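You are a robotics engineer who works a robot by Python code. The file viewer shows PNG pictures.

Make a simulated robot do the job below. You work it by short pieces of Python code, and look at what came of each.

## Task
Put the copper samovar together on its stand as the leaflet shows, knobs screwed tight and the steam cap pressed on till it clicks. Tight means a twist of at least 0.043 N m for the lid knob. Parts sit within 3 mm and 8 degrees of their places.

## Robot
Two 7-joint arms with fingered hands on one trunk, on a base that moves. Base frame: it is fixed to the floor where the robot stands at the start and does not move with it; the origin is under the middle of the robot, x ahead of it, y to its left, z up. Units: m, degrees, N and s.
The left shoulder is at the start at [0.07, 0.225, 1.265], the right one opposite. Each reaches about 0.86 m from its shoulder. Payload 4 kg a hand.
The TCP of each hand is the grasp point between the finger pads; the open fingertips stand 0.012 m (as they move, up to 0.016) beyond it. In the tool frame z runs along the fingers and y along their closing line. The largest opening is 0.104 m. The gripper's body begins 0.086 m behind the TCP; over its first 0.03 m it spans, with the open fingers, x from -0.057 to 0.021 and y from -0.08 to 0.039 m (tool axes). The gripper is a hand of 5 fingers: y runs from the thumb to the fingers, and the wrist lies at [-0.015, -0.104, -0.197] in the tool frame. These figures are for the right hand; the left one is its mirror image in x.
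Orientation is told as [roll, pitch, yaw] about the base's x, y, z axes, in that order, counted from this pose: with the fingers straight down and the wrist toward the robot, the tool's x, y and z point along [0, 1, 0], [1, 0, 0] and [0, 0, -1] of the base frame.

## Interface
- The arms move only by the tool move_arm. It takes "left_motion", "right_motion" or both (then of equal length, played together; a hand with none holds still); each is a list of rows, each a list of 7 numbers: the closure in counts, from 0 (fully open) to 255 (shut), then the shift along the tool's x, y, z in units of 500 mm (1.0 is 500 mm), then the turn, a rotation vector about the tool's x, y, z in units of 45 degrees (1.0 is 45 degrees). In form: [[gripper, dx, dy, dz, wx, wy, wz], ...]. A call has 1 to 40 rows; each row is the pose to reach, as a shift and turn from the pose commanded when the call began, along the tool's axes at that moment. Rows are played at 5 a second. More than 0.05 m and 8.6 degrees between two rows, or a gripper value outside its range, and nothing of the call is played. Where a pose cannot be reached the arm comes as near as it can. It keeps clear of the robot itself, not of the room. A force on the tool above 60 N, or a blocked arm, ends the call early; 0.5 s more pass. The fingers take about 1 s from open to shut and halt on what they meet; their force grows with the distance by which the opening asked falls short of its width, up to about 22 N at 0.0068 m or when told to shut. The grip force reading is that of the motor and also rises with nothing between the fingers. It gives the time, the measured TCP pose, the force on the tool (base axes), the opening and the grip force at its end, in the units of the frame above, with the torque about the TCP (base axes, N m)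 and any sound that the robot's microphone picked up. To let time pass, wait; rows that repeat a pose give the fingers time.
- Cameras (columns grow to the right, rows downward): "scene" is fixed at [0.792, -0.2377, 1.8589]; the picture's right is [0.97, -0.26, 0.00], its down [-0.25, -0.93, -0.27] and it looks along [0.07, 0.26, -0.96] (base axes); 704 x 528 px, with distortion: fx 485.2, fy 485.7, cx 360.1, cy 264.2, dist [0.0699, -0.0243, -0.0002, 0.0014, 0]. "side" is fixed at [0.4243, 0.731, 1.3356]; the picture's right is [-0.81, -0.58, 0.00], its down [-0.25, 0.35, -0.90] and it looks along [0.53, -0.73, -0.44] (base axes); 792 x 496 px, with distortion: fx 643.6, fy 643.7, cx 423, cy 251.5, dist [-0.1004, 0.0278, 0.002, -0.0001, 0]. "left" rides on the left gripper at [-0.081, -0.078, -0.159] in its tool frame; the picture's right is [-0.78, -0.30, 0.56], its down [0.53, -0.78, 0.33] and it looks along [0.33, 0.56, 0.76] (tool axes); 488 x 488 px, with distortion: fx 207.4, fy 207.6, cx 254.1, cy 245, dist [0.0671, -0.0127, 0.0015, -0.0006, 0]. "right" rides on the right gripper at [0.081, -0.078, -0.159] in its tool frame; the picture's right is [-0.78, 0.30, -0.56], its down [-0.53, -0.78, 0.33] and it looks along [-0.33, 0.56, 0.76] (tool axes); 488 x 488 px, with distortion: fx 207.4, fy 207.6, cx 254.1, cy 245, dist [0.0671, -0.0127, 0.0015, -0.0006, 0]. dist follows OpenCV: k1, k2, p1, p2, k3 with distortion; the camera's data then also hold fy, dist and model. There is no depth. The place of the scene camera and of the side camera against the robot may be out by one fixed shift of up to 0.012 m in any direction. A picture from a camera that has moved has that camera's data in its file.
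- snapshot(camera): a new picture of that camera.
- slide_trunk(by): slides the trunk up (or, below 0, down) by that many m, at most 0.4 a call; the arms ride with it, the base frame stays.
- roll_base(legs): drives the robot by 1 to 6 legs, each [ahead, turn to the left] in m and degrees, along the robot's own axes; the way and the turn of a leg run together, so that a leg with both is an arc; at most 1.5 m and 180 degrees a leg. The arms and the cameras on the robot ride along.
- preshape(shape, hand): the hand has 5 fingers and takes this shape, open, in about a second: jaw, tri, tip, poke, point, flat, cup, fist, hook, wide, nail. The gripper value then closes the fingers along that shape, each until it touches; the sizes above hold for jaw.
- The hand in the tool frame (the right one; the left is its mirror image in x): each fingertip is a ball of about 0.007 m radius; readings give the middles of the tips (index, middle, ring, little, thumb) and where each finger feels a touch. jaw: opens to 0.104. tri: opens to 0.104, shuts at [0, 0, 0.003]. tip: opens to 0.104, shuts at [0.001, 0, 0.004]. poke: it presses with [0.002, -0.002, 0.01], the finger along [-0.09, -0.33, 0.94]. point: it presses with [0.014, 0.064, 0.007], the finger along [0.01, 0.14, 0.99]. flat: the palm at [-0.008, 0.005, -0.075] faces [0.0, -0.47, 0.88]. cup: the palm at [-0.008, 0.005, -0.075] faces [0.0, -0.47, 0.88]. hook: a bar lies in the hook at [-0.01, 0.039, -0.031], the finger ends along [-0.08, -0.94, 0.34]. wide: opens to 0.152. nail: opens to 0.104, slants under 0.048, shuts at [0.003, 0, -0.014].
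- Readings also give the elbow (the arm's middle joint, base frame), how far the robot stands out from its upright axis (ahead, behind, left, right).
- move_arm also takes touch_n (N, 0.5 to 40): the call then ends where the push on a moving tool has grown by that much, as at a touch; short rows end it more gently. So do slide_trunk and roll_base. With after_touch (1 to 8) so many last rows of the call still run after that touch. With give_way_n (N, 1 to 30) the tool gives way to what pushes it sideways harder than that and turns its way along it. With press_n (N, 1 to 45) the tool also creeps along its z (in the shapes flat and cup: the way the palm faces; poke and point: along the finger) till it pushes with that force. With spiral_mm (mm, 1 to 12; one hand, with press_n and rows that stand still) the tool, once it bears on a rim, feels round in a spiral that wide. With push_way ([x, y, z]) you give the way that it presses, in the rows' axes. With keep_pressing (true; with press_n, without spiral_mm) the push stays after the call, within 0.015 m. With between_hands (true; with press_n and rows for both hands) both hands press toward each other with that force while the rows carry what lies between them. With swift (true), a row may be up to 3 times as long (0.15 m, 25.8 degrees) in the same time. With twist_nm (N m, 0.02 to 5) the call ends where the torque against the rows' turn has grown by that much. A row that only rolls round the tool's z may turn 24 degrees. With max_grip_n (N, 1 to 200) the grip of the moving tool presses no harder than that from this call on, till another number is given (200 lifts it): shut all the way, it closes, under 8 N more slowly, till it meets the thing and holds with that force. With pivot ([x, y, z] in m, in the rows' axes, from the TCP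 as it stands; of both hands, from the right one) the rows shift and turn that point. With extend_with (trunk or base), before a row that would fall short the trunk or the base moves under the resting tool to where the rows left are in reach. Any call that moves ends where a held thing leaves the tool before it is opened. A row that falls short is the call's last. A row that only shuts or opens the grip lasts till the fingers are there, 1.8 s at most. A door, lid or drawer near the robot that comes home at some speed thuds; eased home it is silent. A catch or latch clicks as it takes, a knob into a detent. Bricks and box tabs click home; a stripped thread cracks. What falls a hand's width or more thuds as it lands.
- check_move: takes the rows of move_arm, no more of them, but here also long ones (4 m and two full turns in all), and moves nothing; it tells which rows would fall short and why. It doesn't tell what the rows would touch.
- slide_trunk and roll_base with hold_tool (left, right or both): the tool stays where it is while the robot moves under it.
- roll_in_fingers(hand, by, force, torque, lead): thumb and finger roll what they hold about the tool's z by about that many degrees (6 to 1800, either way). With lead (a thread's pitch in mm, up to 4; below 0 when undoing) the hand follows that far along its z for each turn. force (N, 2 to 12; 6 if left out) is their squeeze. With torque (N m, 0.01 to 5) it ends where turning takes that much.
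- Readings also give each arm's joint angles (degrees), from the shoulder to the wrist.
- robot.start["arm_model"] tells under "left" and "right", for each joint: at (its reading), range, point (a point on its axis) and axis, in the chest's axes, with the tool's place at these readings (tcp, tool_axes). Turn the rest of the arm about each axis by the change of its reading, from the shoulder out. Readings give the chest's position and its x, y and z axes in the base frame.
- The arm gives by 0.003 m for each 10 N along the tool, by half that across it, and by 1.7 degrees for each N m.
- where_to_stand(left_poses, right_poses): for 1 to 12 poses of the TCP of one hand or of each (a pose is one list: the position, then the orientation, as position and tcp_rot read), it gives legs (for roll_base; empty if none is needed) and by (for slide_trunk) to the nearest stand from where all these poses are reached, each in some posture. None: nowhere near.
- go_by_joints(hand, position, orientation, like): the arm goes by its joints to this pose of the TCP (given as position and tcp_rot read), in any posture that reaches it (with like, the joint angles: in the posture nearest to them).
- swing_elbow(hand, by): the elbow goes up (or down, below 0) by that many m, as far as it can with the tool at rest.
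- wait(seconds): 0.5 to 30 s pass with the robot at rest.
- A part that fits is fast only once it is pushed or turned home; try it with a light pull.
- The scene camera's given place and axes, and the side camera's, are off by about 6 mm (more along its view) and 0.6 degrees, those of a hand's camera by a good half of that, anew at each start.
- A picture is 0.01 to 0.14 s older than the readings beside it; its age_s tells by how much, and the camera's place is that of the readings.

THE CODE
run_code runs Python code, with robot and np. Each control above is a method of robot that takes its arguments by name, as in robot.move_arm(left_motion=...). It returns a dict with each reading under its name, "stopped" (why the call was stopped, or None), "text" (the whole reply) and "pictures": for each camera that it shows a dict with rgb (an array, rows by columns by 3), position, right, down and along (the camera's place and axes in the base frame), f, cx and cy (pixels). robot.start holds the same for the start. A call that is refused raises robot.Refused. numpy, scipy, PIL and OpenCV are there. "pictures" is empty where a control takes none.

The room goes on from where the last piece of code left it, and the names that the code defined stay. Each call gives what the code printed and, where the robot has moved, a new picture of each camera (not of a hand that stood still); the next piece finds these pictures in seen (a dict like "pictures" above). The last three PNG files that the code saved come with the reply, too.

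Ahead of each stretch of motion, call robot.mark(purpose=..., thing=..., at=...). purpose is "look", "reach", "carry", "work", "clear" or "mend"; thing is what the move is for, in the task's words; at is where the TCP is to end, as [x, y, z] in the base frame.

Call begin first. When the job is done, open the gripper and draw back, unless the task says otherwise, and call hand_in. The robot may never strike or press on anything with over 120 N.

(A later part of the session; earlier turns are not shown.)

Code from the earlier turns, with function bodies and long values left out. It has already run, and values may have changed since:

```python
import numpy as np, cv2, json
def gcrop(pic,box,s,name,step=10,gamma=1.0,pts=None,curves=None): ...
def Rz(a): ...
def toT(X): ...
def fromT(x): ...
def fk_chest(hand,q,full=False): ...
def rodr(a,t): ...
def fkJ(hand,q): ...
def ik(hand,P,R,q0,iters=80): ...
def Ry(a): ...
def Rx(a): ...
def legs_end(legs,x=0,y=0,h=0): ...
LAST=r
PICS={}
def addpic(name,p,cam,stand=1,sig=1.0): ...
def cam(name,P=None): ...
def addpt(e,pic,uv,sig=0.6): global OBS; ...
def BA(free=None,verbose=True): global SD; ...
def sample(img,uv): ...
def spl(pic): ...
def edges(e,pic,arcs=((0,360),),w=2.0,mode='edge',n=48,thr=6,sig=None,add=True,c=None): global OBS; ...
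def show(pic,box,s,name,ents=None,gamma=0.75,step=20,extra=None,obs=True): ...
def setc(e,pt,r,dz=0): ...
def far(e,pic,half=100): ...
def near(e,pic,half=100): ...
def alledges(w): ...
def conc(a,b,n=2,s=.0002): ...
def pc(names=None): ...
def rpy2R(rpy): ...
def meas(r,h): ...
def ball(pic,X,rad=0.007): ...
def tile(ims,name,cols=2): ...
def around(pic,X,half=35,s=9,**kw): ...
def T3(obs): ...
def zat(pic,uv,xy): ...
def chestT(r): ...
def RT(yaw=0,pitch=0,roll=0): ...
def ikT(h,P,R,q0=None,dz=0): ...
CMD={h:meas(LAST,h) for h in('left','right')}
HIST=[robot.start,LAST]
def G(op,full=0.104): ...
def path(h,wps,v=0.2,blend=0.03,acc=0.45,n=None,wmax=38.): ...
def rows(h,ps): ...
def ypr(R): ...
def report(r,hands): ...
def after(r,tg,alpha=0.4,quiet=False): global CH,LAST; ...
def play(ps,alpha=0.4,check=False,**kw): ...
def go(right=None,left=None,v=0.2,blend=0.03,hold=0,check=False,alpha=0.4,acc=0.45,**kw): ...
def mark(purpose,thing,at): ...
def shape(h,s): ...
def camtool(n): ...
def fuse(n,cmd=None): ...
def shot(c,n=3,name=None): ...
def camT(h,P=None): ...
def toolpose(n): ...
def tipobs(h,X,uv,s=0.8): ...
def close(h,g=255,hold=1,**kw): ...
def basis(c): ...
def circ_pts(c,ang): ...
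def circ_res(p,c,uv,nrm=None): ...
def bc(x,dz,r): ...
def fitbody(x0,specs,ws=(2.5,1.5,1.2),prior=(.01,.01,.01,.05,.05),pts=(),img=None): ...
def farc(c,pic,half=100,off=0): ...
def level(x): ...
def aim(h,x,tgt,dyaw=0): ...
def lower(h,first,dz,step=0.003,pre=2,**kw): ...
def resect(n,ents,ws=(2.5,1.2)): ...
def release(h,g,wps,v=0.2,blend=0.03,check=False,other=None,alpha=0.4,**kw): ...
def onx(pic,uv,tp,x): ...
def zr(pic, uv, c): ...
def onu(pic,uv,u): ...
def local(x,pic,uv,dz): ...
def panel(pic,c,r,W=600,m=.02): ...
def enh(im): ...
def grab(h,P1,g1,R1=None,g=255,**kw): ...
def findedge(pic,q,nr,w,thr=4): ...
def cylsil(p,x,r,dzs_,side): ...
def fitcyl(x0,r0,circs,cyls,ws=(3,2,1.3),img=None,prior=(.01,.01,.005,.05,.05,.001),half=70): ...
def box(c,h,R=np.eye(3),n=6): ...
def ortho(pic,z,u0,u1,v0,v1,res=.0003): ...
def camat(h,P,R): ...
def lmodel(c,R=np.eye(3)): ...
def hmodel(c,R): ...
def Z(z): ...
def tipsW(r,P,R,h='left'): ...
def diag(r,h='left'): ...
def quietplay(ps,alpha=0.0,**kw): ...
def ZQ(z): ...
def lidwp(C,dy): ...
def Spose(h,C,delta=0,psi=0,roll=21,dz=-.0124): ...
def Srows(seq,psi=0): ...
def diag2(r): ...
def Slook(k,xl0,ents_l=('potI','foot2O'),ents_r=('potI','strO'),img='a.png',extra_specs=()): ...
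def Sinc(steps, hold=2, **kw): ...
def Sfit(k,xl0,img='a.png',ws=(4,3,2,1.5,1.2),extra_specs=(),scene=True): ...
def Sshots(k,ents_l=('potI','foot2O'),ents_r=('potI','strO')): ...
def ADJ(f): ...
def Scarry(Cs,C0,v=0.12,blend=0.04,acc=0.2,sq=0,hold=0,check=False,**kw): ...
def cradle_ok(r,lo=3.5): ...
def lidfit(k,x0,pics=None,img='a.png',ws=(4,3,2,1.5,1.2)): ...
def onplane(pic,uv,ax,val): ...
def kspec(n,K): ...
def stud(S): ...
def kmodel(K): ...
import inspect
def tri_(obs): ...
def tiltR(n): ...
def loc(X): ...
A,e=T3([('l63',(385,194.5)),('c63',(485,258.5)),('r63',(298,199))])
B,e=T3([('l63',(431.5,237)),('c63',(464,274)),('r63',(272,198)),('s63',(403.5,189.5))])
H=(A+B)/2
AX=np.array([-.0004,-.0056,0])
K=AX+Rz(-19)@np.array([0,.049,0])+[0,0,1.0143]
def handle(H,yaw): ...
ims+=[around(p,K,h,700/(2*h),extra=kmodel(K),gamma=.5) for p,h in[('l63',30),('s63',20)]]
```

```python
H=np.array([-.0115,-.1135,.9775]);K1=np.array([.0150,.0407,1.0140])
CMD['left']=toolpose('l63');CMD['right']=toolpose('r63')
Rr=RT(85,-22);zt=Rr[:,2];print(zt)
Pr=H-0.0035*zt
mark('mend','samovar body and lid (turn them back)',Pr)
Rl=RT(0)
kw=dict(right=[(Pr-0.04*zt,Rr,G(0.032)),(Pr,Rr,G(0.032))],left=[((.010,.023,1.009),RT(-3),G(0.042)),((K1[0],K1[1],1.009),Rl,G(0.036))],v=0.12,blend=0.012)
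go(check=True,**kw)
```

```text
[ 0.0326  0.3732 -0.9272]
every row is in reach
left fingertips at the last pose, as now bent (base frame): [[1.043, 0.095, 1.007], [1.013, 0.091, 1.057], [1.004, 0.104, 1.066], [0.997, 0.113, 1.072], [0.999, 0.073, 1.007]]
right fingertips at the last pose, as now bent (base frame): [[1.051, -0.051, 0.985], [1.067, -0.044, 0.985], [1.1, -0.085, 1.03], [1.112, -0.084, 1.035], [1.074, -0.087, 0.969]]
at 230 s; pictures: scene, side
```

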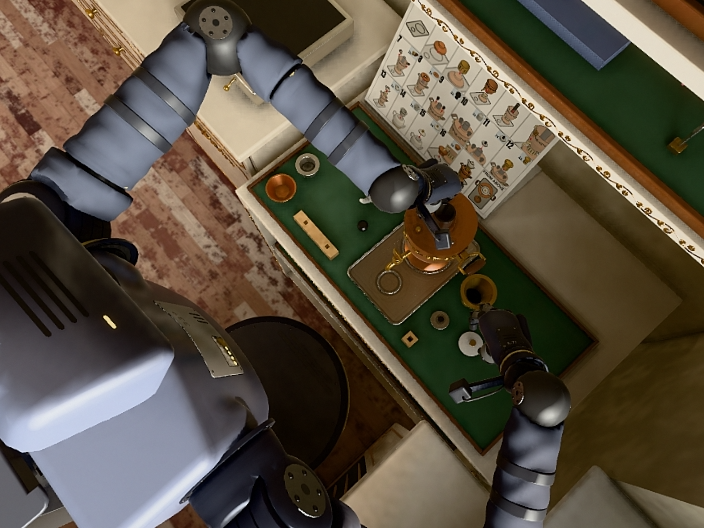

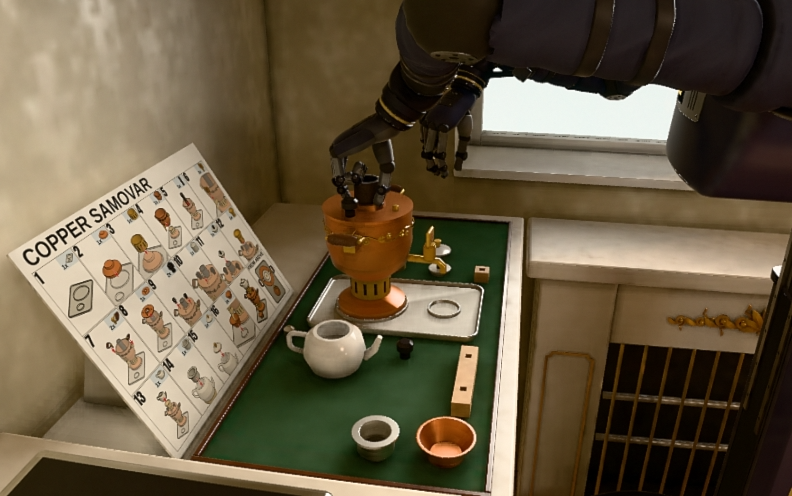

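```python
r=go(**kw)
for c,n in [('left','l64'),('right','r64'),('side','s64')]: shot(c,6,n)
resect('l64',['strO','strI','ringS','k2T','pipeI'][:4])
resect('r64',['dampO','tlidO','ringS','strO','bowlO'])
def tipballs(p,h,r=None,idx=(0,1,4),P=None):
    r=r or LAST;Pp,Rp=P or CMD[h];return [ball(p,Pp+Rp@np.array(r[h+'_fingertips'][i])) for i in idx]
ims=[around(p,H,h,700/(2*h),extra=handle(H,-5.2)+tipballs(p,'right')) for p,h in[('l64',50),('r64',50)]]
ims+=[around(p,K1,h,700/(2*h),extra=kmodel(K1)+tipballs(p,'left',idx=(0,4)),gamma=.5) for p,h in[('l64',45),('s64',30)]]
tile(ims,'a.png')
```

```text
right miss mm [ 0.6  0.1 -0.4] deg [ 0.3  -0.03 -0.  ]
left miss mm [-0.3  1.4  2. ] deg [-0.2 -0.3  0.1]
t 232.5 stopped: None
   left joints allow a turn about the tool's z of: [150.0, -110.0]
   right joints allow a turn about the tool's z of: [210.0, -120.0]
right P [ -11.  -114.7  980.3] ypr [ 85.  -22.3   0. ] F [-0.4 -0.9 -0.1] M [0.03 0.03 0.01] open 0.0304 grip 0.0 tri q [37.8, 35.6, -27.0, 82.1, 99.2, -78.6, -65.7]
left P [  14.7   42.1 1011. ] ypr [ 0.1 -0.3 -0.2] F [-0.1  1.  -0.3] M [-0.02 -0.01 -0.01] open 0.0365 grip 0.0 tip q [98.3, 15.5, -110.4, 96.0, 56.7, -67.6, 92.0]
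l64 tool [  14.    41.1 1010.5] [-0.06 -0.23 -0.19] corr [ 0.2  0.4 -0. ]
r64 tool [ -11.3 -115.   979.3] [ 84.97 -22.36   0.02] corr [-0.4 -0.2 -0.5]
at 233 s; pictures: scene, right, left, side, a.png
```

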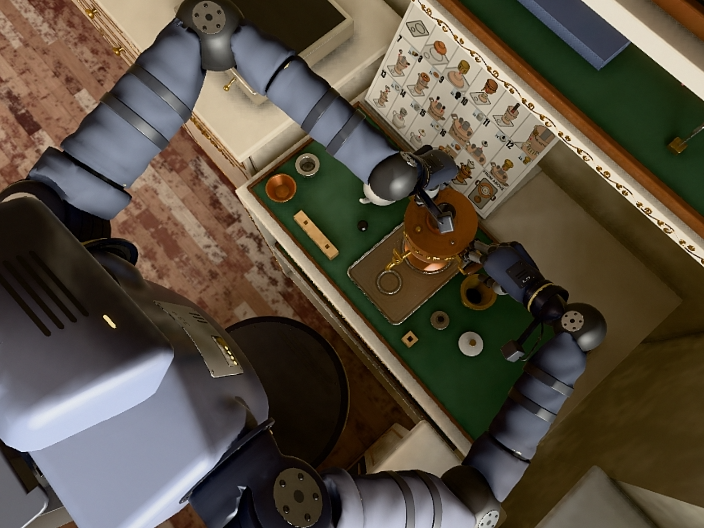

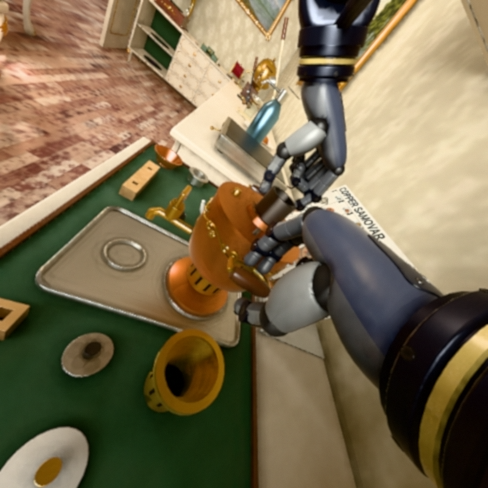

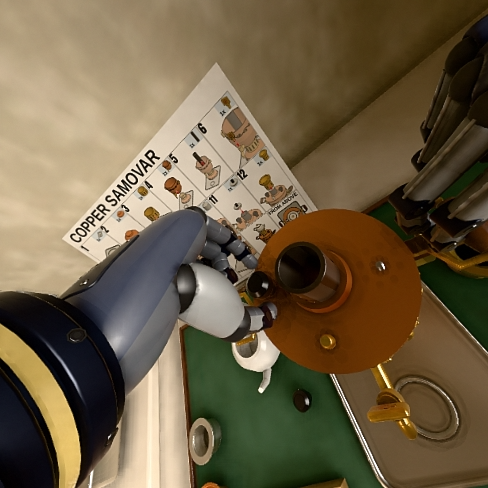

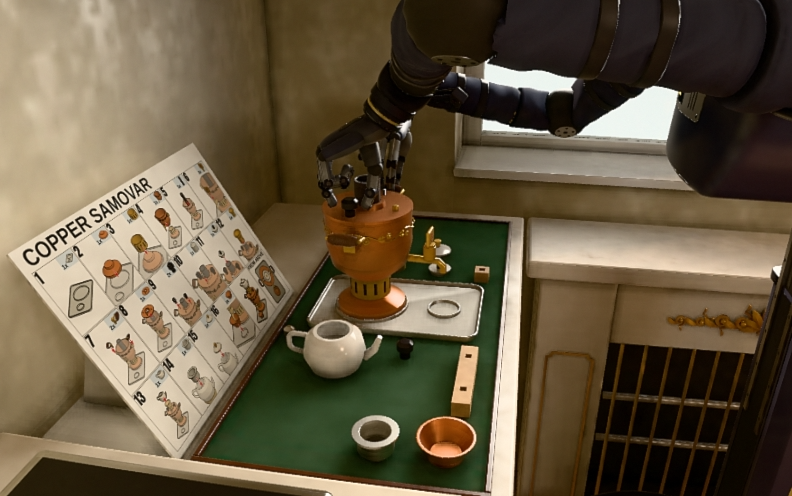

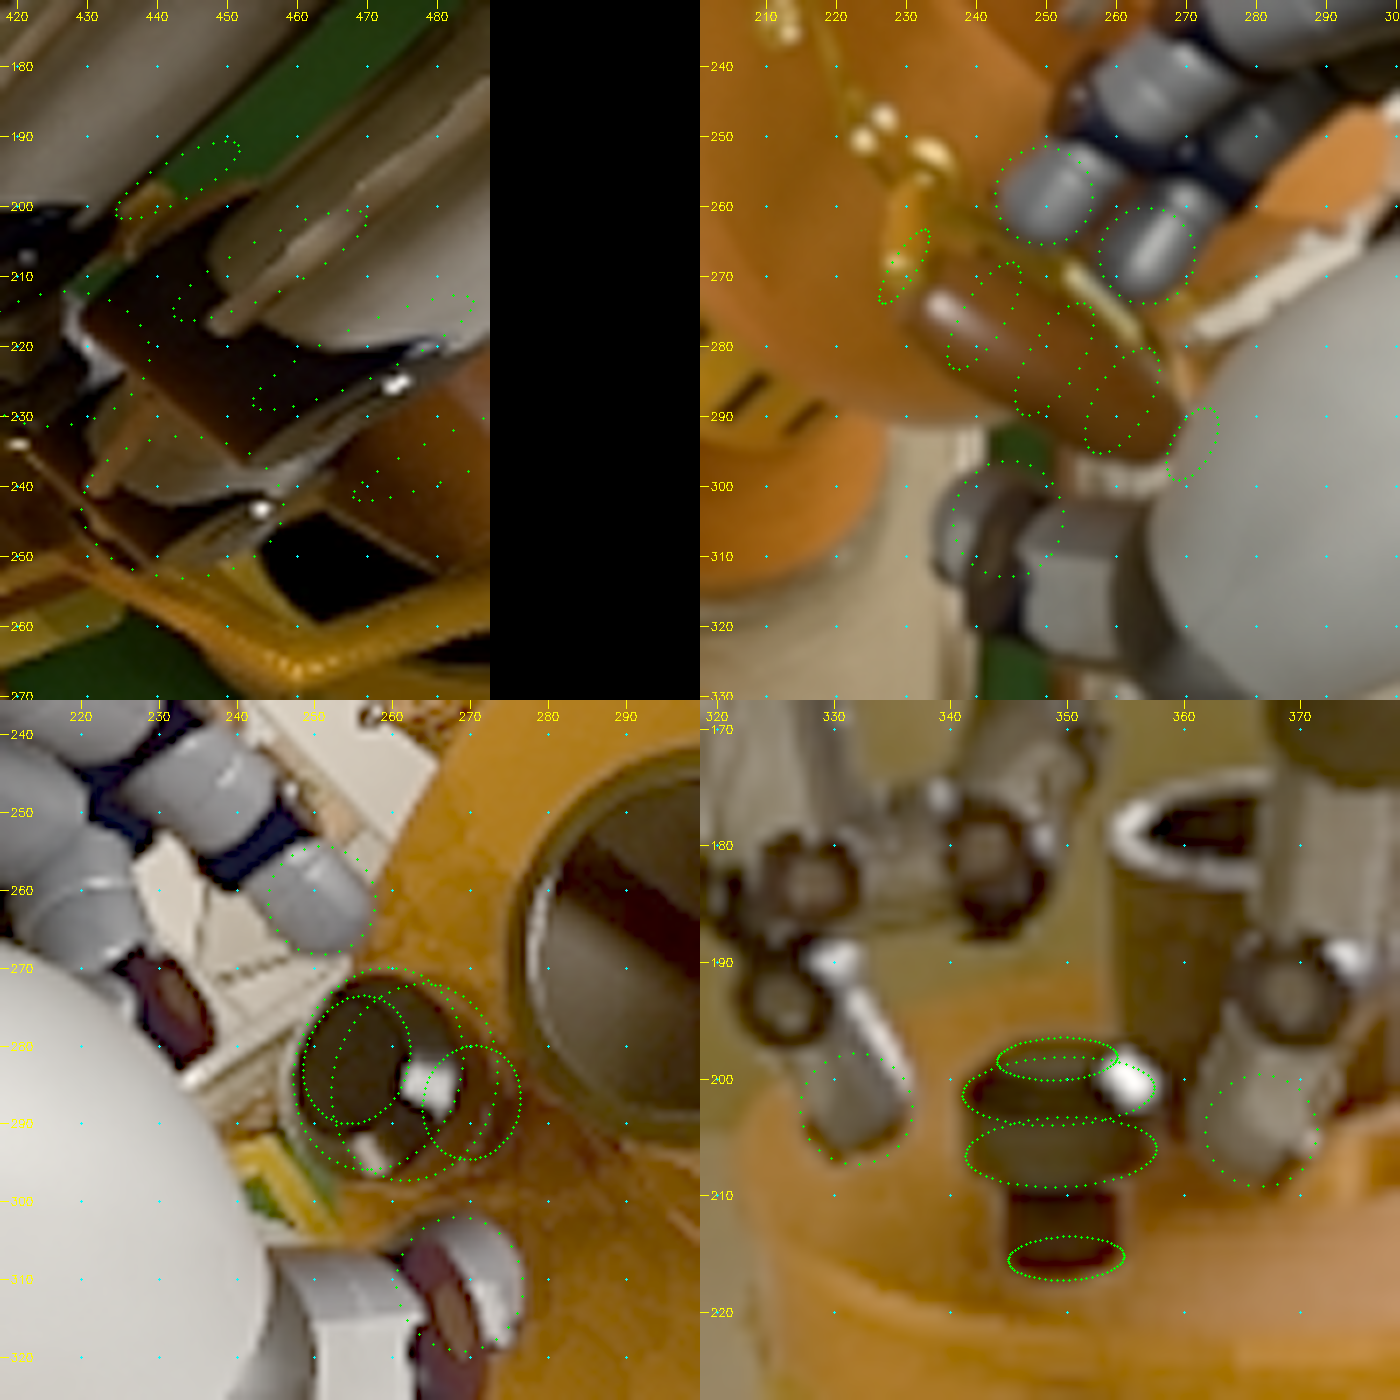

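```python
CMD['left']=toolpose('l64');CMD['right']=toolpose('r64')
Pl=np.array([K1[0]-.0002,K1[1],1.009]);Rl=RT(0)
Pr,Rr=CMD['right']
r=play({'left':[(Pl,Rl,G(0.03)),(Pl,Rl,255)],'right':[(Pr,Rr,G(0.024)),(Pr,Rr,255)]},0.0,max_grip_n=11)
print(r['left_fingertips'],r['right_fingertips'])
for c,n in [('left','l65'),('right','r65'),('side','s65')]: shot(c,4,n)
```

```text
left miss mm [ 1.1  2.4 -0.2] deg [-0.2 -0.3  0.1]
right miss mm [0.2 0.3 1.3] deg [-0.06 -0.02  0.02]
t 234.2 stopped: None
   left_touch: [[-0.0003, 0.0109, 0.0032], -, -, -, [-0.0012, -0.0145, 0.0015]]
   right_touch: [[0.0092, 0.0084, 0.0047], [-0.0092, 0.0085, 0.0047], -, -, [0.0002, -0.0072, 0.0047]]
   left joints allow a turn about the tool's z of: [150.0, -110.0]
   right joints allow a turn about the tool's z of: [210.0, -120.0]
left P [  15.9   43.1 1008.8] ypr [ 0.1 -0.3 -0.2] F [-0.4 -0.6  0.4] M [ 0.02  0.04 -0.05] open 0.0232 grip 11.3 tip q [99.0, 15.0, -111.5, 95.6, 57.3, -66.6, 92.3]
right P [ -11.1 -114.7  980.6] ypr [ 85.  -22.3   0. ] F [0.3 1.  0.8] M [0.01 0.03 0.03] open 0.013 grip 10.5 tri q [37.9, 35.7, -26.9, 82.3, 99.2, -78.6, -65.4]
[[0.0004, 0.0146, 0.0029], [0.0099, -0.0023, -0.0517], [0.0243, -0.0069, -0.06], [0.0359, -0.0067, -0.0663], [0.0004, -0.0201, 0.0025]] [[0.0088, 0.0133, 0.0053], [-0.0082, 0.0146, 0.0039], [-0.0252, -0.0066, -0.0596], [-0.0365, -0.0079, -0.0667], [0.0002, -0.0132, 0.0032]]
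at 234 s; pictures: scene, right, left, side
```

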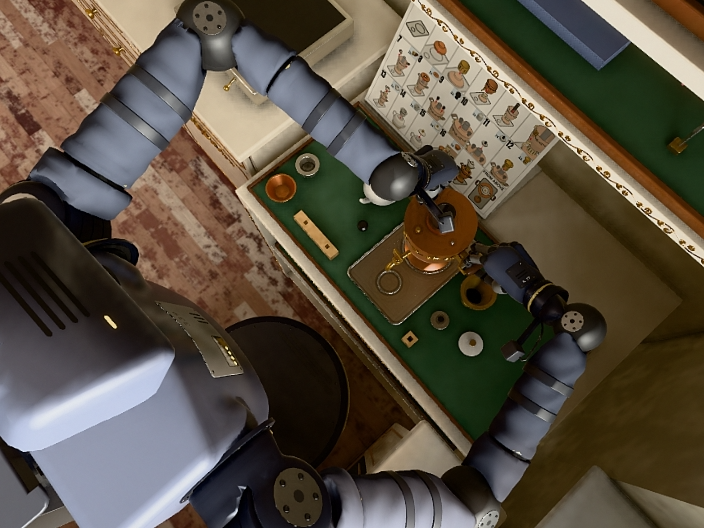

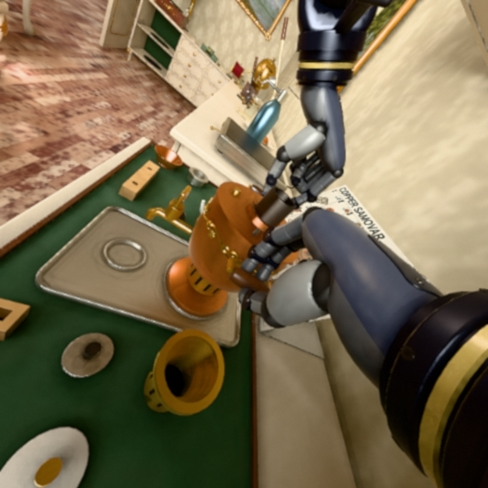

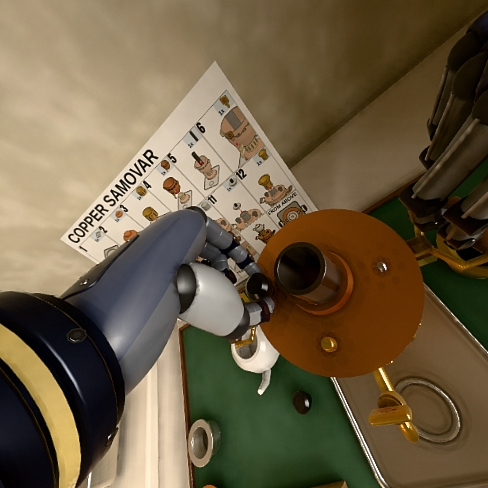

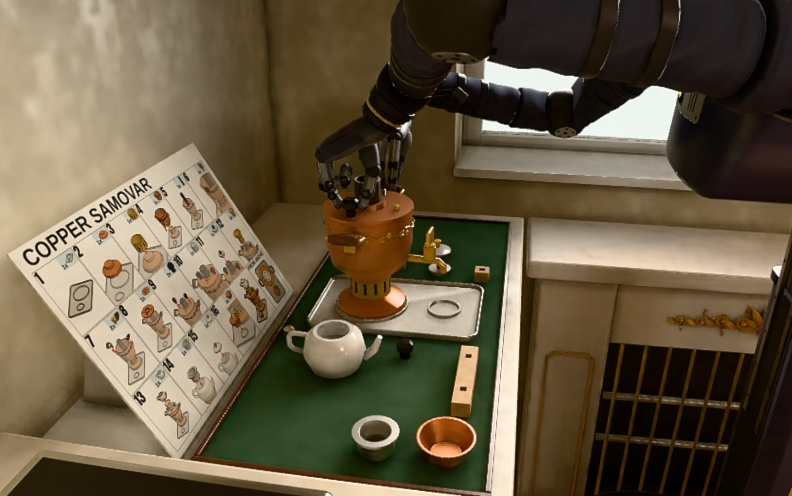

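```python
Pl,Rl=resect('l65',['strO','strI','ringS','k2T'])
Pr,Rr=resect('r65',['dampO','tlidO','ringS','strO','bowlO'])
def lidstate(l,s,img=None):
    x=fitbody(np.r_[-.0004,-.0056,.9874,0,0],[(0,.0701,l,[(170,360),(0,10)]),(0.0428,.0163,l,None),(0,.0701,s,[(0,200)])],ws=(3,2,1.5,1.2),prior=(.02,.02,.02,.2,.2),img=img)
    return x
xb=lidstate('l65','s65')
def lidmodel(x,yaw):
    c=x[:3];o=[]
    for a,r,h in[(178.1+1.7,.0053,.0068),(-91.6+1.7,.0025,.0098)]:
        p=c+Rz(yaw+a)@np.array([.0492,0,0]);o+=[np.r_[p,r],np.r_[p+[0,0,h],r]]
    return o
def tapmodel(ax,yaw):
    Rr=Rz(yaw);c=np.r_[ax[:2],0]
    return [np.r_[c+Rr@np.array([-.1212,0,.890]),.0045],c+np.array([Rr@np.array([-u,0,.9065]) for u in np.linspace(.06,.11,12)]),np.r_[c+Rr@np.array([-.0985,0,.930]),.0095]]
ims=[around('l65',xb[:3]+[-.03,-.02,0],60,5.8,extra=lidmodel(xb,-17)),around('l65',np.array([-.1,0,.91]),45,7.7,extra=tapmodel(xb,-5.2)),around('l58',np.array([-.1,0,.91]),45,7.7,extra=tapmodel(np.array([-.0018,-.0081]),0.2)),around('l65',K1,35,10,extra=kmodel(Pl+Rl@np.array([0,-.0027,-.005])),gamma=.5)]
tile(ims,'a.png')
```

```text
l65 tool [  15.7   41.9 1007.9] [-0.03 -0.29 -0.2 ] corr [-0.1  0.4 -0.6]
r65 tool [ -11.5 -115.   979.7] [ 84.95 -22.36   0.04] corr [-0.4 -0.2 -0.4]
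pos [ -1.1  -3.9 987.8] tilt deg [ 0.3 -0.3] sd [0.1 0.1 0.2] [0.2 0.2] res [('l65', 28, 0.15), ('l65', 47, 0.13), ('s65', 26, 0.17)]
at 234 s; pictures: a.png
```

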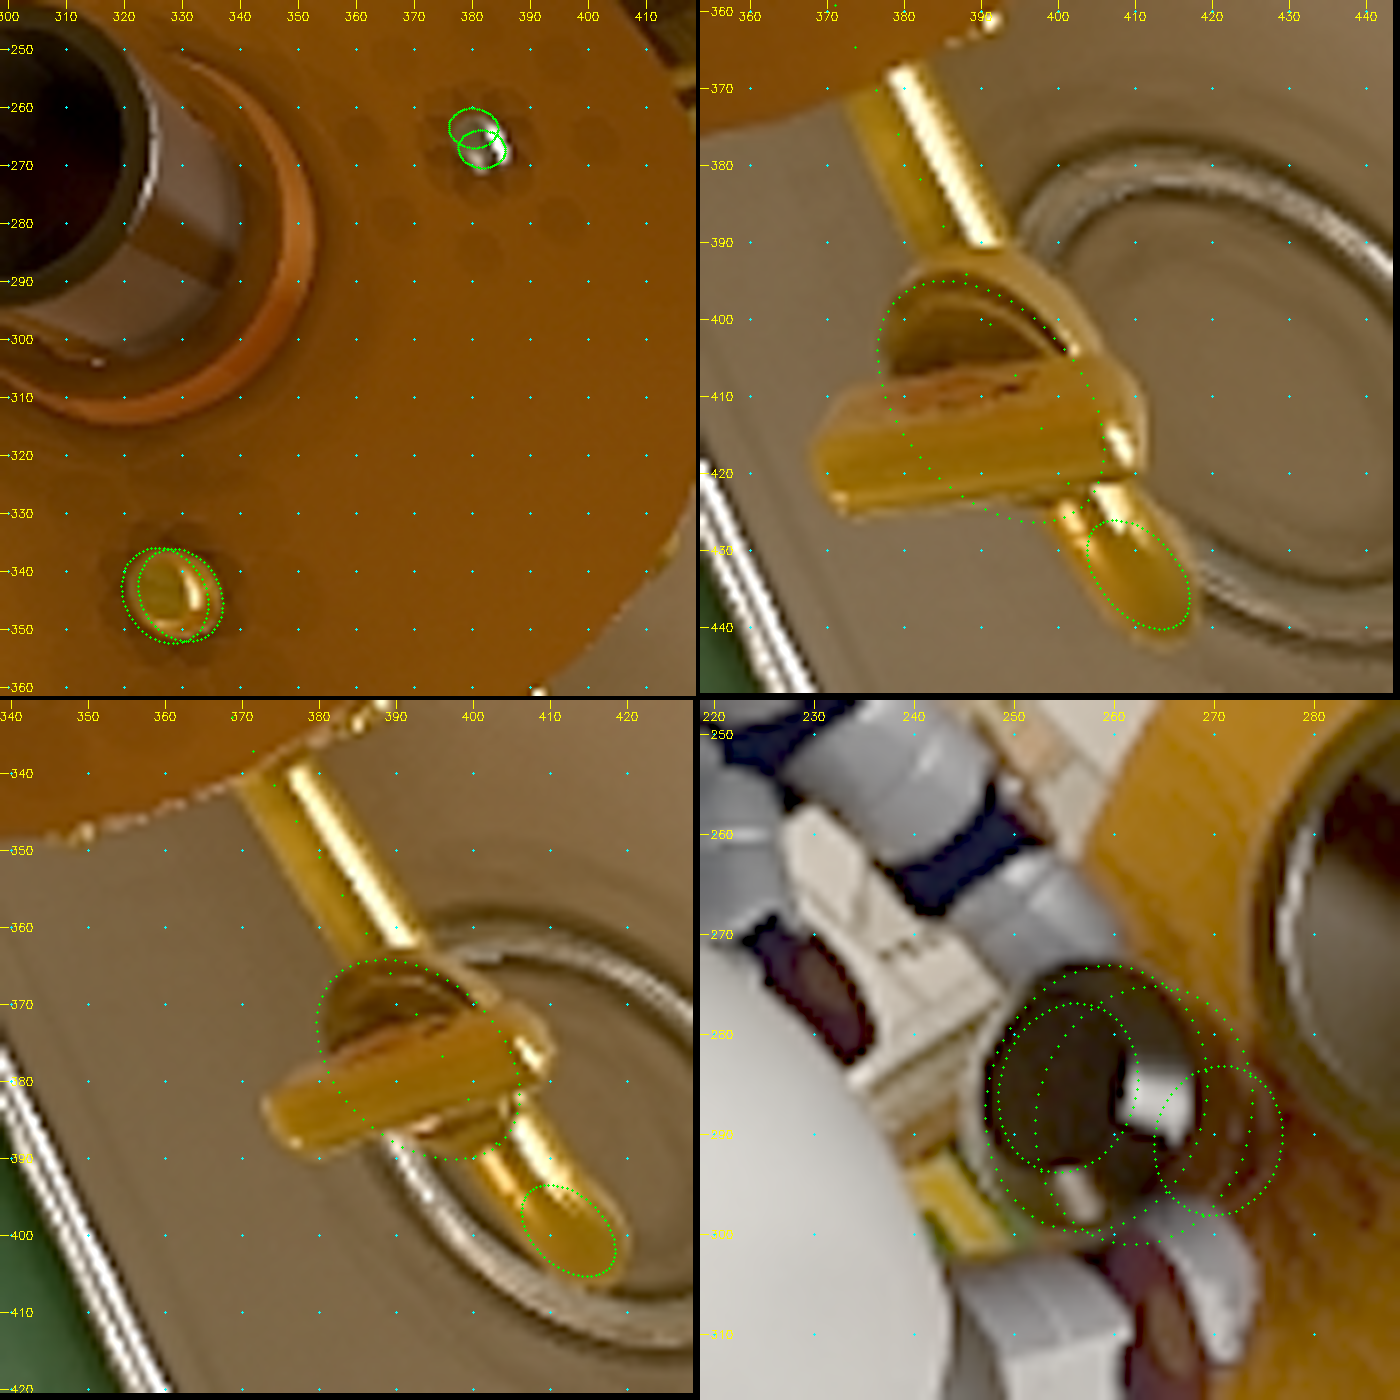

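```python
CMD['left']=(Pl,Rl);CMD['right']=(Pr,Rr)
c0=np.r_[xb[:2],0]
def arc(P,R,c,ang,dT,N,g):
    o=[]
    for k in range(1,N+1):
        s=k/N;s=s*s*(3-2*s)
        o.append((c+Rz(ang*s)@(P-c)+np.array(dT)*s,Rz(ang*s)@R,g))
    return o
N=9
ps={'left':arc(Pl,Rl,c0,17.8,(.0004,-.0024,-.0002),N,255),'right':arc(Pr,Rr,c0,5.4,(.0002,-.001,-.0002),N,255)}
mark('mend','samovar body and lid (turn them back)',ps['left'][-1][0])
print(ps['left'][-1][0],ps['right'][-1][0])
r=play(ps,0.0,touch_n=8)
print(r['left_fingertips'],r['right_fingertips'])
for c,n in [('left','l66'),('right','r66'),('side','s66')]: shot(c,6,n)
Pl,Rl=resect('l66',['strO','strI','ringS','k2T'])
Pr,Rr=resect('r66',['dampO','tlidO','ringS','strO','bowlO'])
xb=lidstate('l66','s66')
ft=np.array(r['left_fingertips']);kt=(ft[0]+ft[4])/2;kt[2]=-.005
ims=[around('l66',xb[:3]+[-.03,-.02,0],60,5.8,extra=lidmodel(xb,0)),around('l66',np.array([-.1,-.008,.91]),45,7.7,extra=tapmodel(xb,0.4)),around('s66',xb[:3],55,6.3,extra=lidmodel(xb,0)+[bc(xb,0,.0701)]),around('l66',Pl,35,10,extra=kmodel(Pl+Rl@kt),gamma=.5)]
tile(ims,'a.png')
```

```text
[0.0013 0.0424 1.0077] [-0.0007 -0.1165  0.9795]
left miss mm [-1.9 -0.4  2.1] deg [ 0.29  0.09 -0.07]
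right miss mm [-1.9 -0.   1.6] deg [-0.16  0.06 -0.13]
t 236.3 stopped: None
   left_touch: [[-0.0001, 0.01, 0.0032], -, -, -, [-0.0008, -0.0147, 0.0019]]
   right_touch: [[0.0094, 0.009, 0.0048], [-0.008, 0.0084, 0.0051], -, -, [0.0008, -0.0083, 0.0043]]
   left joints allow a turn about the tool's z of: [180.0, -110.0]
   right joints allow a turn about the tool's z of: [220.0, -110.0]
left P [  -0.6   42.  1009.8] ypr [17.7 -0.3  0.1] F [-0.2  1.1 -0.7] M [ 0.   -0.04  0.  ] open 0.0211 grip 10.8 tip q [98.0, 10.5, -109.8, 94.7, 59.5, -80.3, 108.2]
right P [  -2.6 -116.5  981.1] ypr [ 90.2 -22.2   0.1] F [-0.8  0.   0.6] M [0.   0.   0.04] open 0.0126 grip 11.3 tri q [42.4, 33.1, -28.5, 74.9, 100.5, -84.3, -71.1]
[[-0.0005, 0.0151, 0.0039], [0.0072, -0.0023, -0.0588], [0.0249, -0.0055, -0.0652], [0.0382, -0.0061, -0.0699], [0.0007, -0.0196, 0.0027]] [[0.0088, 0.0133, 0.0053], [-0.0082, 0.0146, 0.0039], [-0.0253, -0.003, -0.065], [-0.0367, -0.0064, -0.0692], [0.0007, -0.0131, 0.0033]]
l66 tool [   0.2   41.5 1008.8] [17.49 -0.26 -0.05] corr [ 0.9  0.4 -0.7]
r66 tool [  -1.7 -115.9  980.2] [ 90.29 -22.22  -0.03] corr [ 0.1  0.1 -0.4]
pos [ -2.9  -6.5 988.1] tilt deg [-0.1  0. ] sd [0.1 0.1 0.2] [0.2 0.2] res [('l66', 28, 0.27), ('l66', 45, 0.21), ('s66', 26, 0.37)]
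at 236 s; pictures: scene, right, left, side, a.png
```

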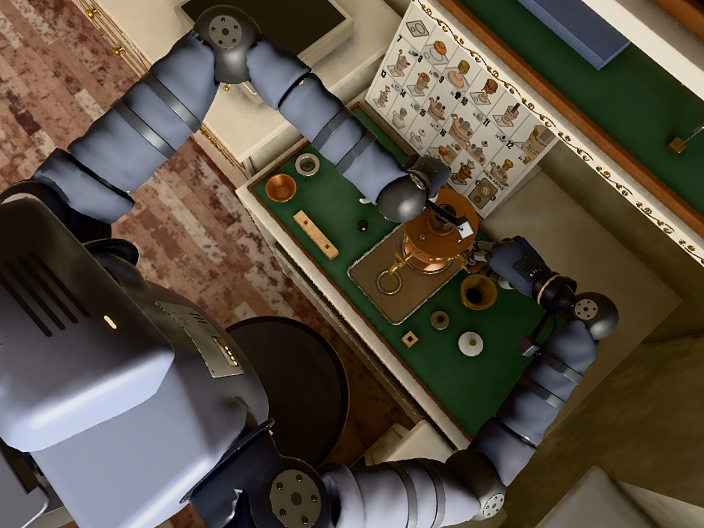

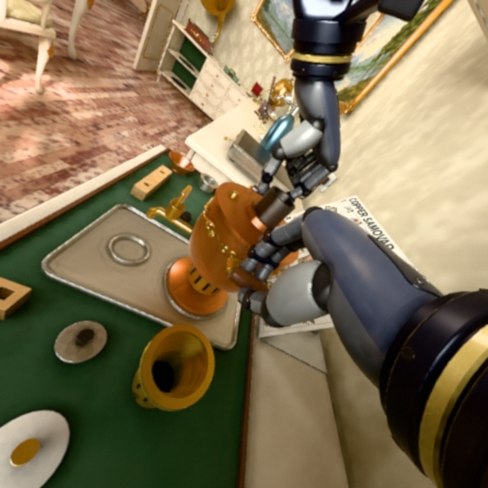

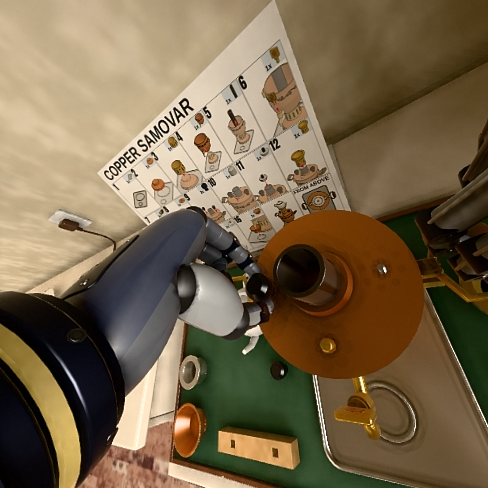

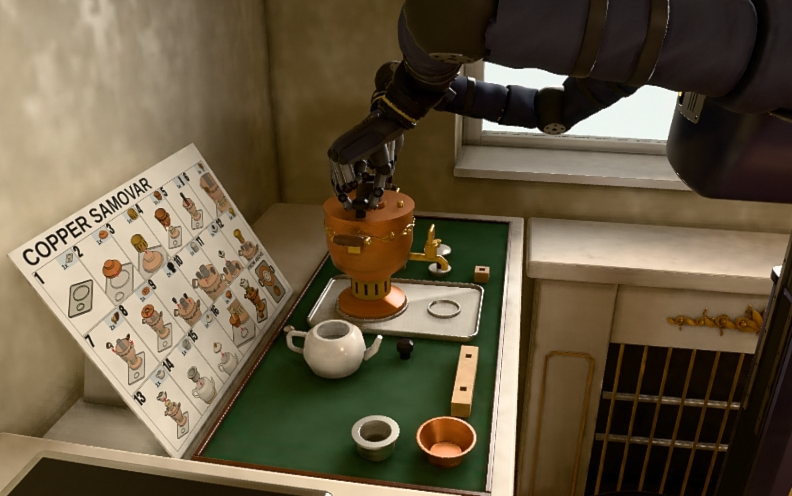

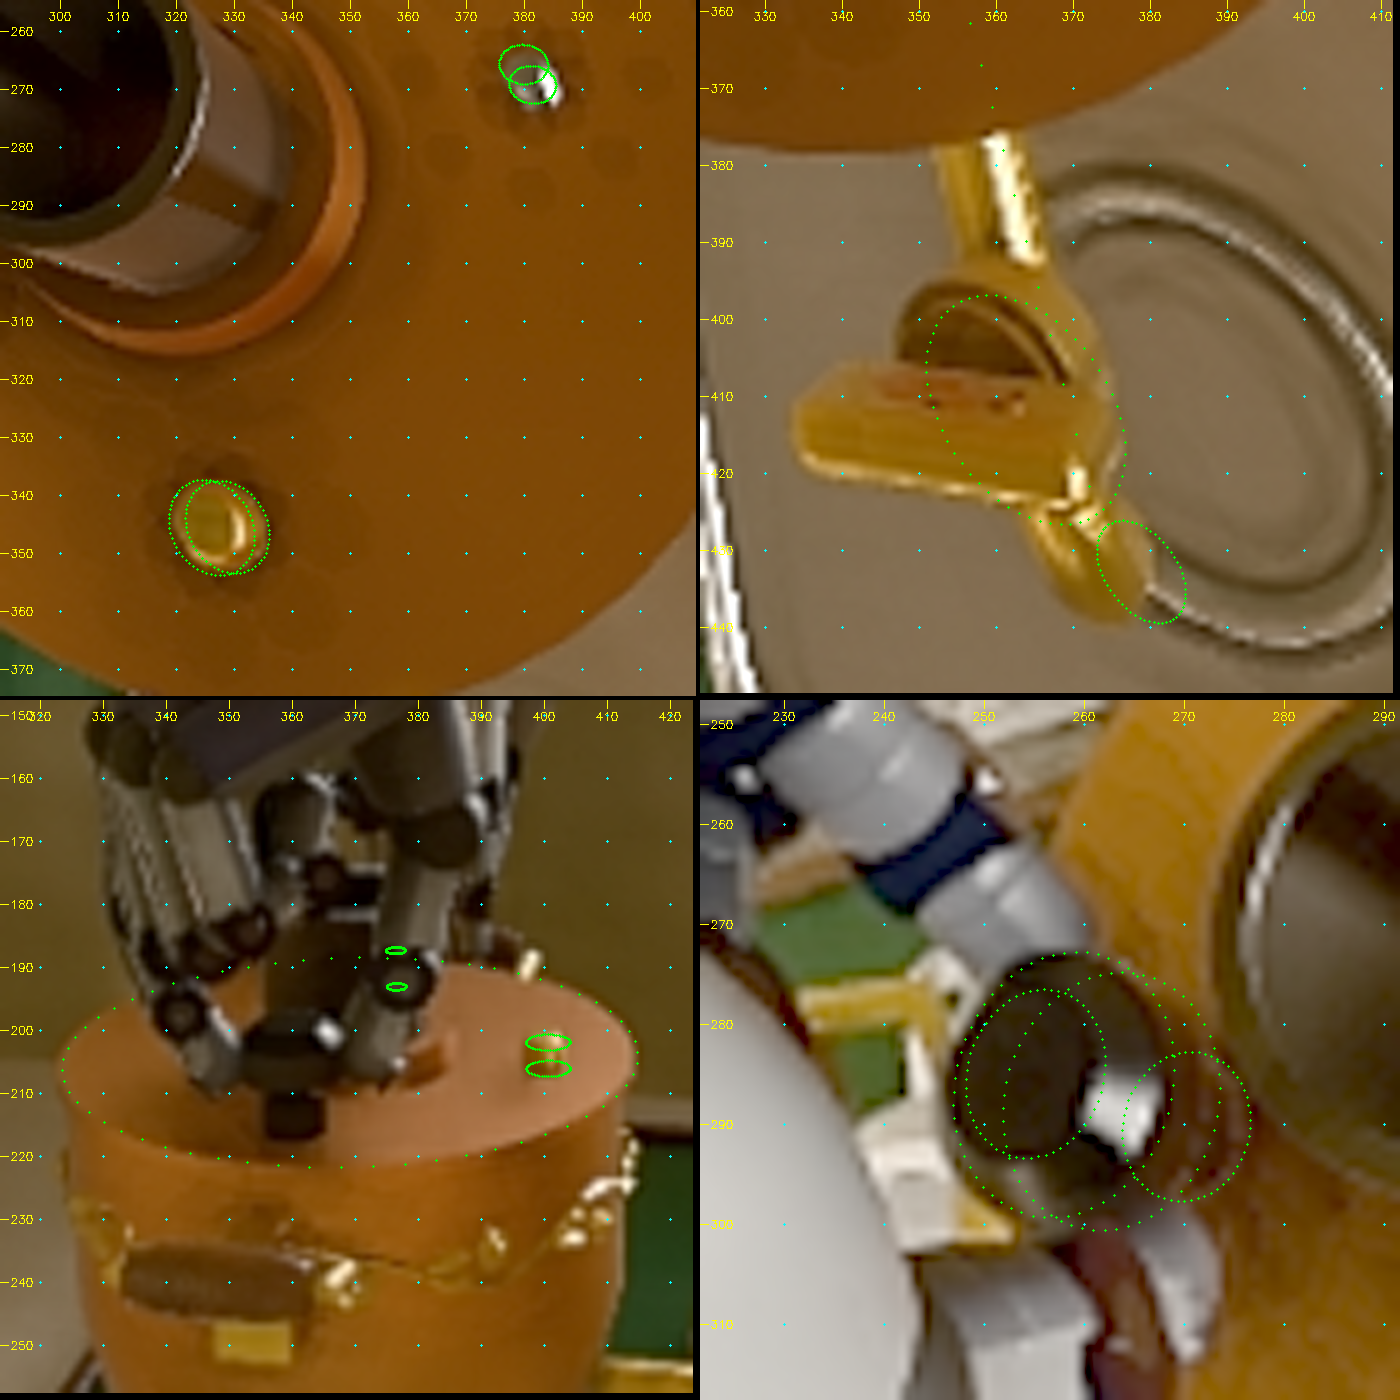

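```python
CMD['left']=(Pl,Rl);CMD['right']=(Pr,Rr)
c0=np.r_[xb[:2],0]
ps={'left':arc(Pl,Rl,c0,0.0,(.0012,-.0003,-.0012),3,255),'right':arc(Pr,Rr,c0,2.0,(.0012,0,-.0006),3,255)}
r=play(ps,0.0)
P,R=CMD['left'];ft=np.array(r['left_fingertips']);kt=(ft[0]+ft[4])/2;kt[2]=0
kc=P+R@kt;print(kt,kc)
mark('work','lid knob (tighten)',P)
def twist(h,P,R,kc,ang,step,dz_per_deg=0,g=255):
    n=int(np.ceil(abs(ang)/step));return [(kc+Rz(ang*k/n)@(P-kc)-[0,0,dz_per_deg*abs(ang)*k/n],Rz(ang*k/n)@R,g) for k in range(1,n+1)]
r=play({'left':twist('left',P,R,kc,-54,2.7,1.0e-3/360)},0.0,twist_nm=0.065)
print(r['left_fingertips'])
for c,n in [('left','l67'),('right','r67'),('side','s67')]: shot(c,6,n)
Pl,Rl=resect('l67',['strO','strI','ringS','k2T'])
xb=lidstate('l67','s67')
ft=np.array(r['left_fingertips']);kt=(ft[0]+ft[4])/2;kt[2]=-.005
ims=[around('l67',xb[:3]+[-.03,-.02,0],60,5.8,extra=lidmodel(xb,0)),around('l67',np.array([-.1,-.008,.91]),45,7.7,extra=tapmodel(xb,0.4)),around('s67',xb[:3],55,6.3,extra=lidmodel(xb,0)+[bc(xb,0,.0701)]),around('l67',Pl,35,10,extra=kmodel(Pl+Rl@kt),gamma=.5)]
tile(ims,'a.png')
```

```text
left miss mm [-1.7  0.8  1.9] deg [0.16 0.01 0.22]
right miss mm [-0.1  0.4  0.5] deg [-0.02 -0.07 -0.02]
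t 237.3 stopped: None
   left_touch: [[-0.0001, 0.0088, 0.0041], -, -, -, [-0.0007, -0.0148, 0.0021]]
   right_touch: [[0.0092, 0.0088, 0.0049], [-0.0079, 0.0086, 0.0053], -, -, [0.0005, -0.0083, 0.0042]]
   left joints allow a turn about the tool's z of: [180.0, -110.0]
   right joints allow a turn about the tool's z of: [220.0, -100.0]
left P [  -0.3   42.  1009.5] ypr [17.7 -0.3  0.1] F [-1.4  1.3  1.5] M [-0.   -0.01 -0.01] open 0.0215 grip 10.5 tip q [97.9, 10.5, -109.8, 94.4, 59.4, -80.1, 108.0]
right P [   3.2 -115.5  980.1] ypr [ 92.3 -22.2  -0.1] F [-1.6 -1.4  2.6] M [-0.04  0.03  0.02] open 0.0126 grip 10.6 tri q [44.4, 31.9, -29.2, 71.4, 100.8, -86.4, -73.6]
[ 0.    -0.003  0.   ] [-0.0015  0.0403  1.0076]
left miss mm [-1.3  3.6  1.9] deg [ 0.27 -0.   43.32]
t 239.0 stopped: stopped in row 5 (left hand): the torque grew by the amount asked; the commanded pose is now the measured one
   left_touch: [[-0.0008, 0.0099, 0.0042], -, -, -, [-0.0024, -0.0148, 0.002]]
   right_touch: [[0.0089, 0.0091, 0.0045], [-0.0084, 0.0084, 0.0045], -, -, [0.0007, -0.0076, 0.0041]]
   left joints allow a turn about the tool's z of: [170.0, -120.0]
   stopped in row 5 (left hand): the torque grew by the amount asked; the commanded pose is now the measured one
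left P [  -0.4   42.1 1009.4] ypr [ 6.8 -0.2  0.2] F [0.1 1.3 0.6] M [ 0.01 -0.03  0.06] open 0.0217 grip 10.9 tip q [98.7, 13.7, -110.9, 97.5, 57.3, -73.0, 99.9]
[[-0.0005, 0.0151, 0.0039], [0.0072, -0.0023, -0.0588], [0.0256, -0.0032, -0.0649], [0.0367, -0.0052, -0.0704], [-0.0012, -0.0194, 0.0021]]
l67 tool [   0.2   41.1 1008.3] [ 6.56 -0.28  0.1 ] corr [ 0.6  0.3 -0.5]
pos [ -1.6  -7.5 988.1] tilt deg [-0.5  0.2] sd [0.1 0.1 0.2] [0.2 0.2] res [('l67', 28, 0.28), ('l67', 47, 0.25), ('s67', 26, 0.36)]
at 239 s; pictures: scene, right, left, side, a.png
```

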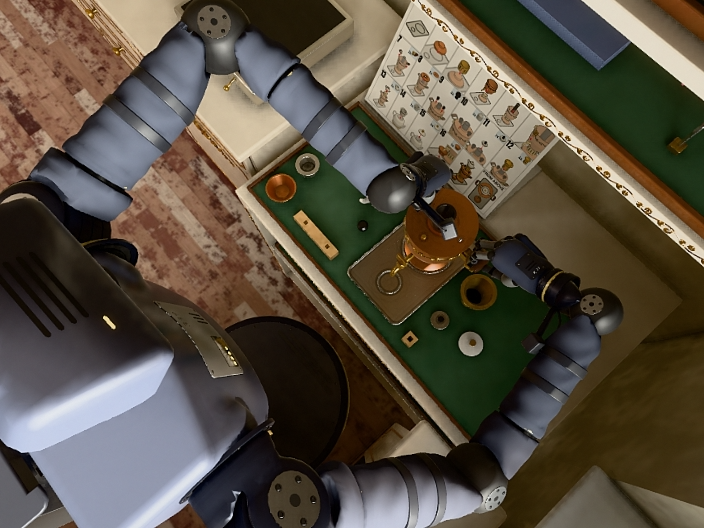

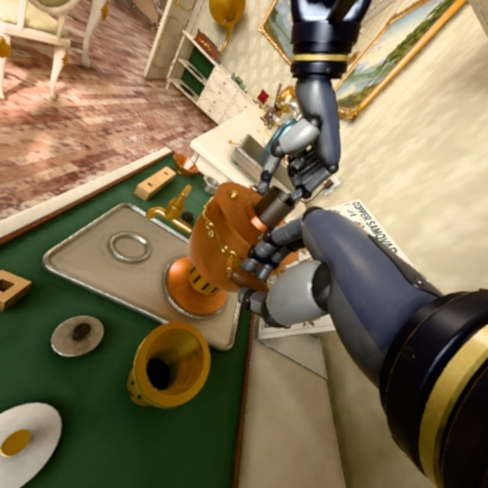

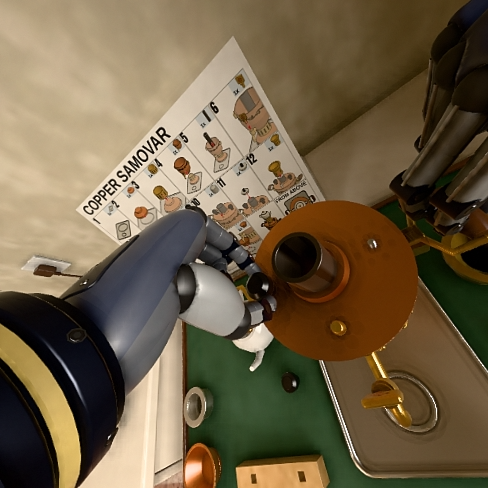

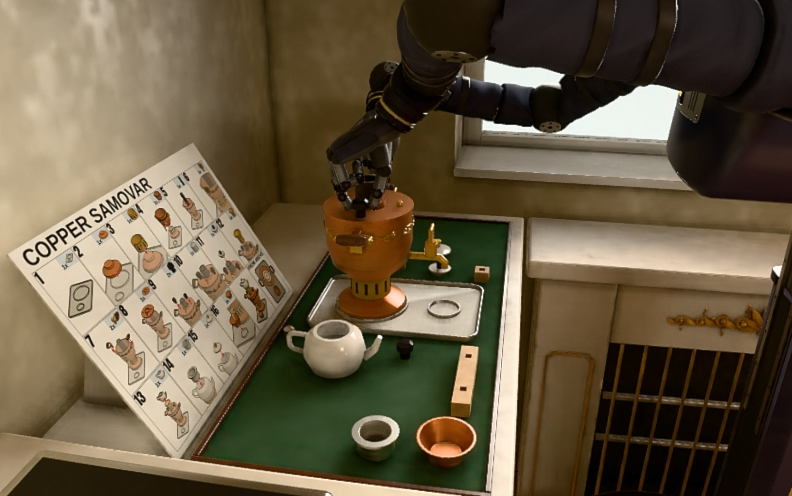

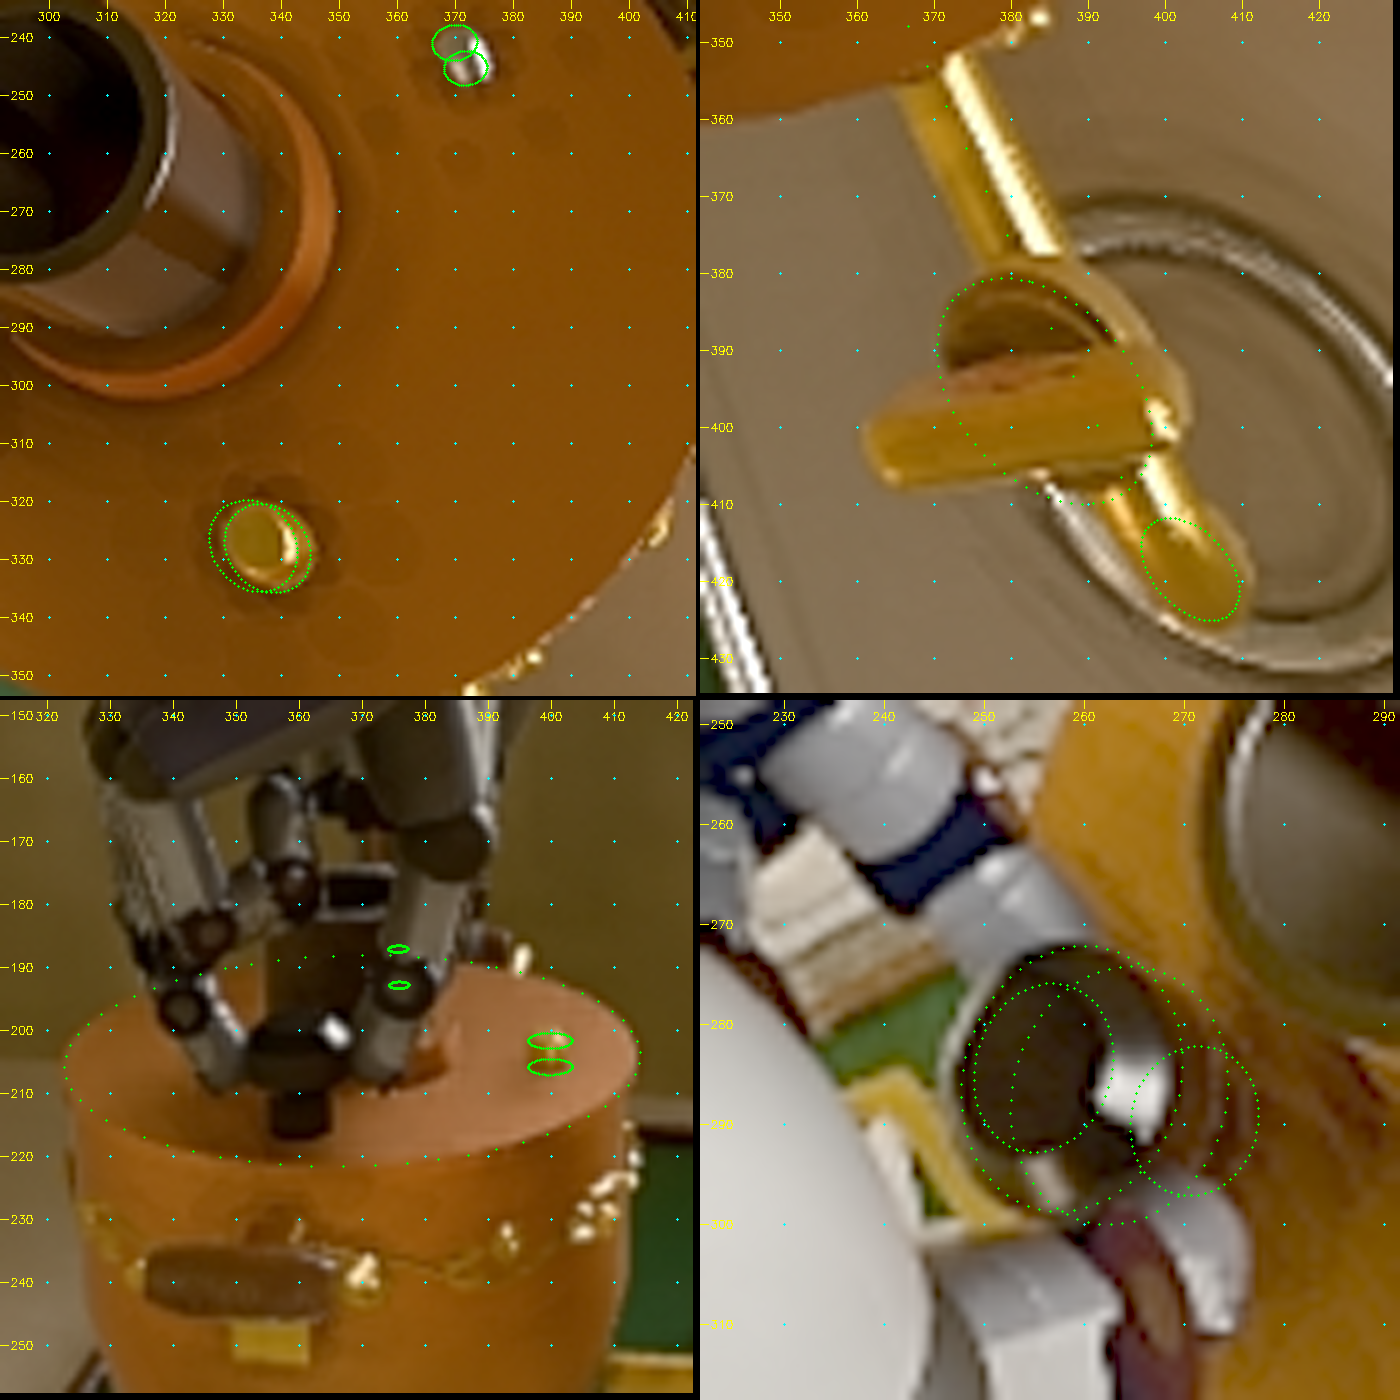

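```python
s=robot.snapshot(camera='left');print(s.keys());print(s['text'][:600])
if 'left_torque' in s:
    M=np.array([robot.snapshot(camera='side')['left_torque'] for i in range(12)]);print(M[:,2],M.mean(0))
```

```text
dict_keys(['stopped', 'text', 'taken', 'pictures'])
taken
at 239 s; pictures: none, as the robot has not moved
```

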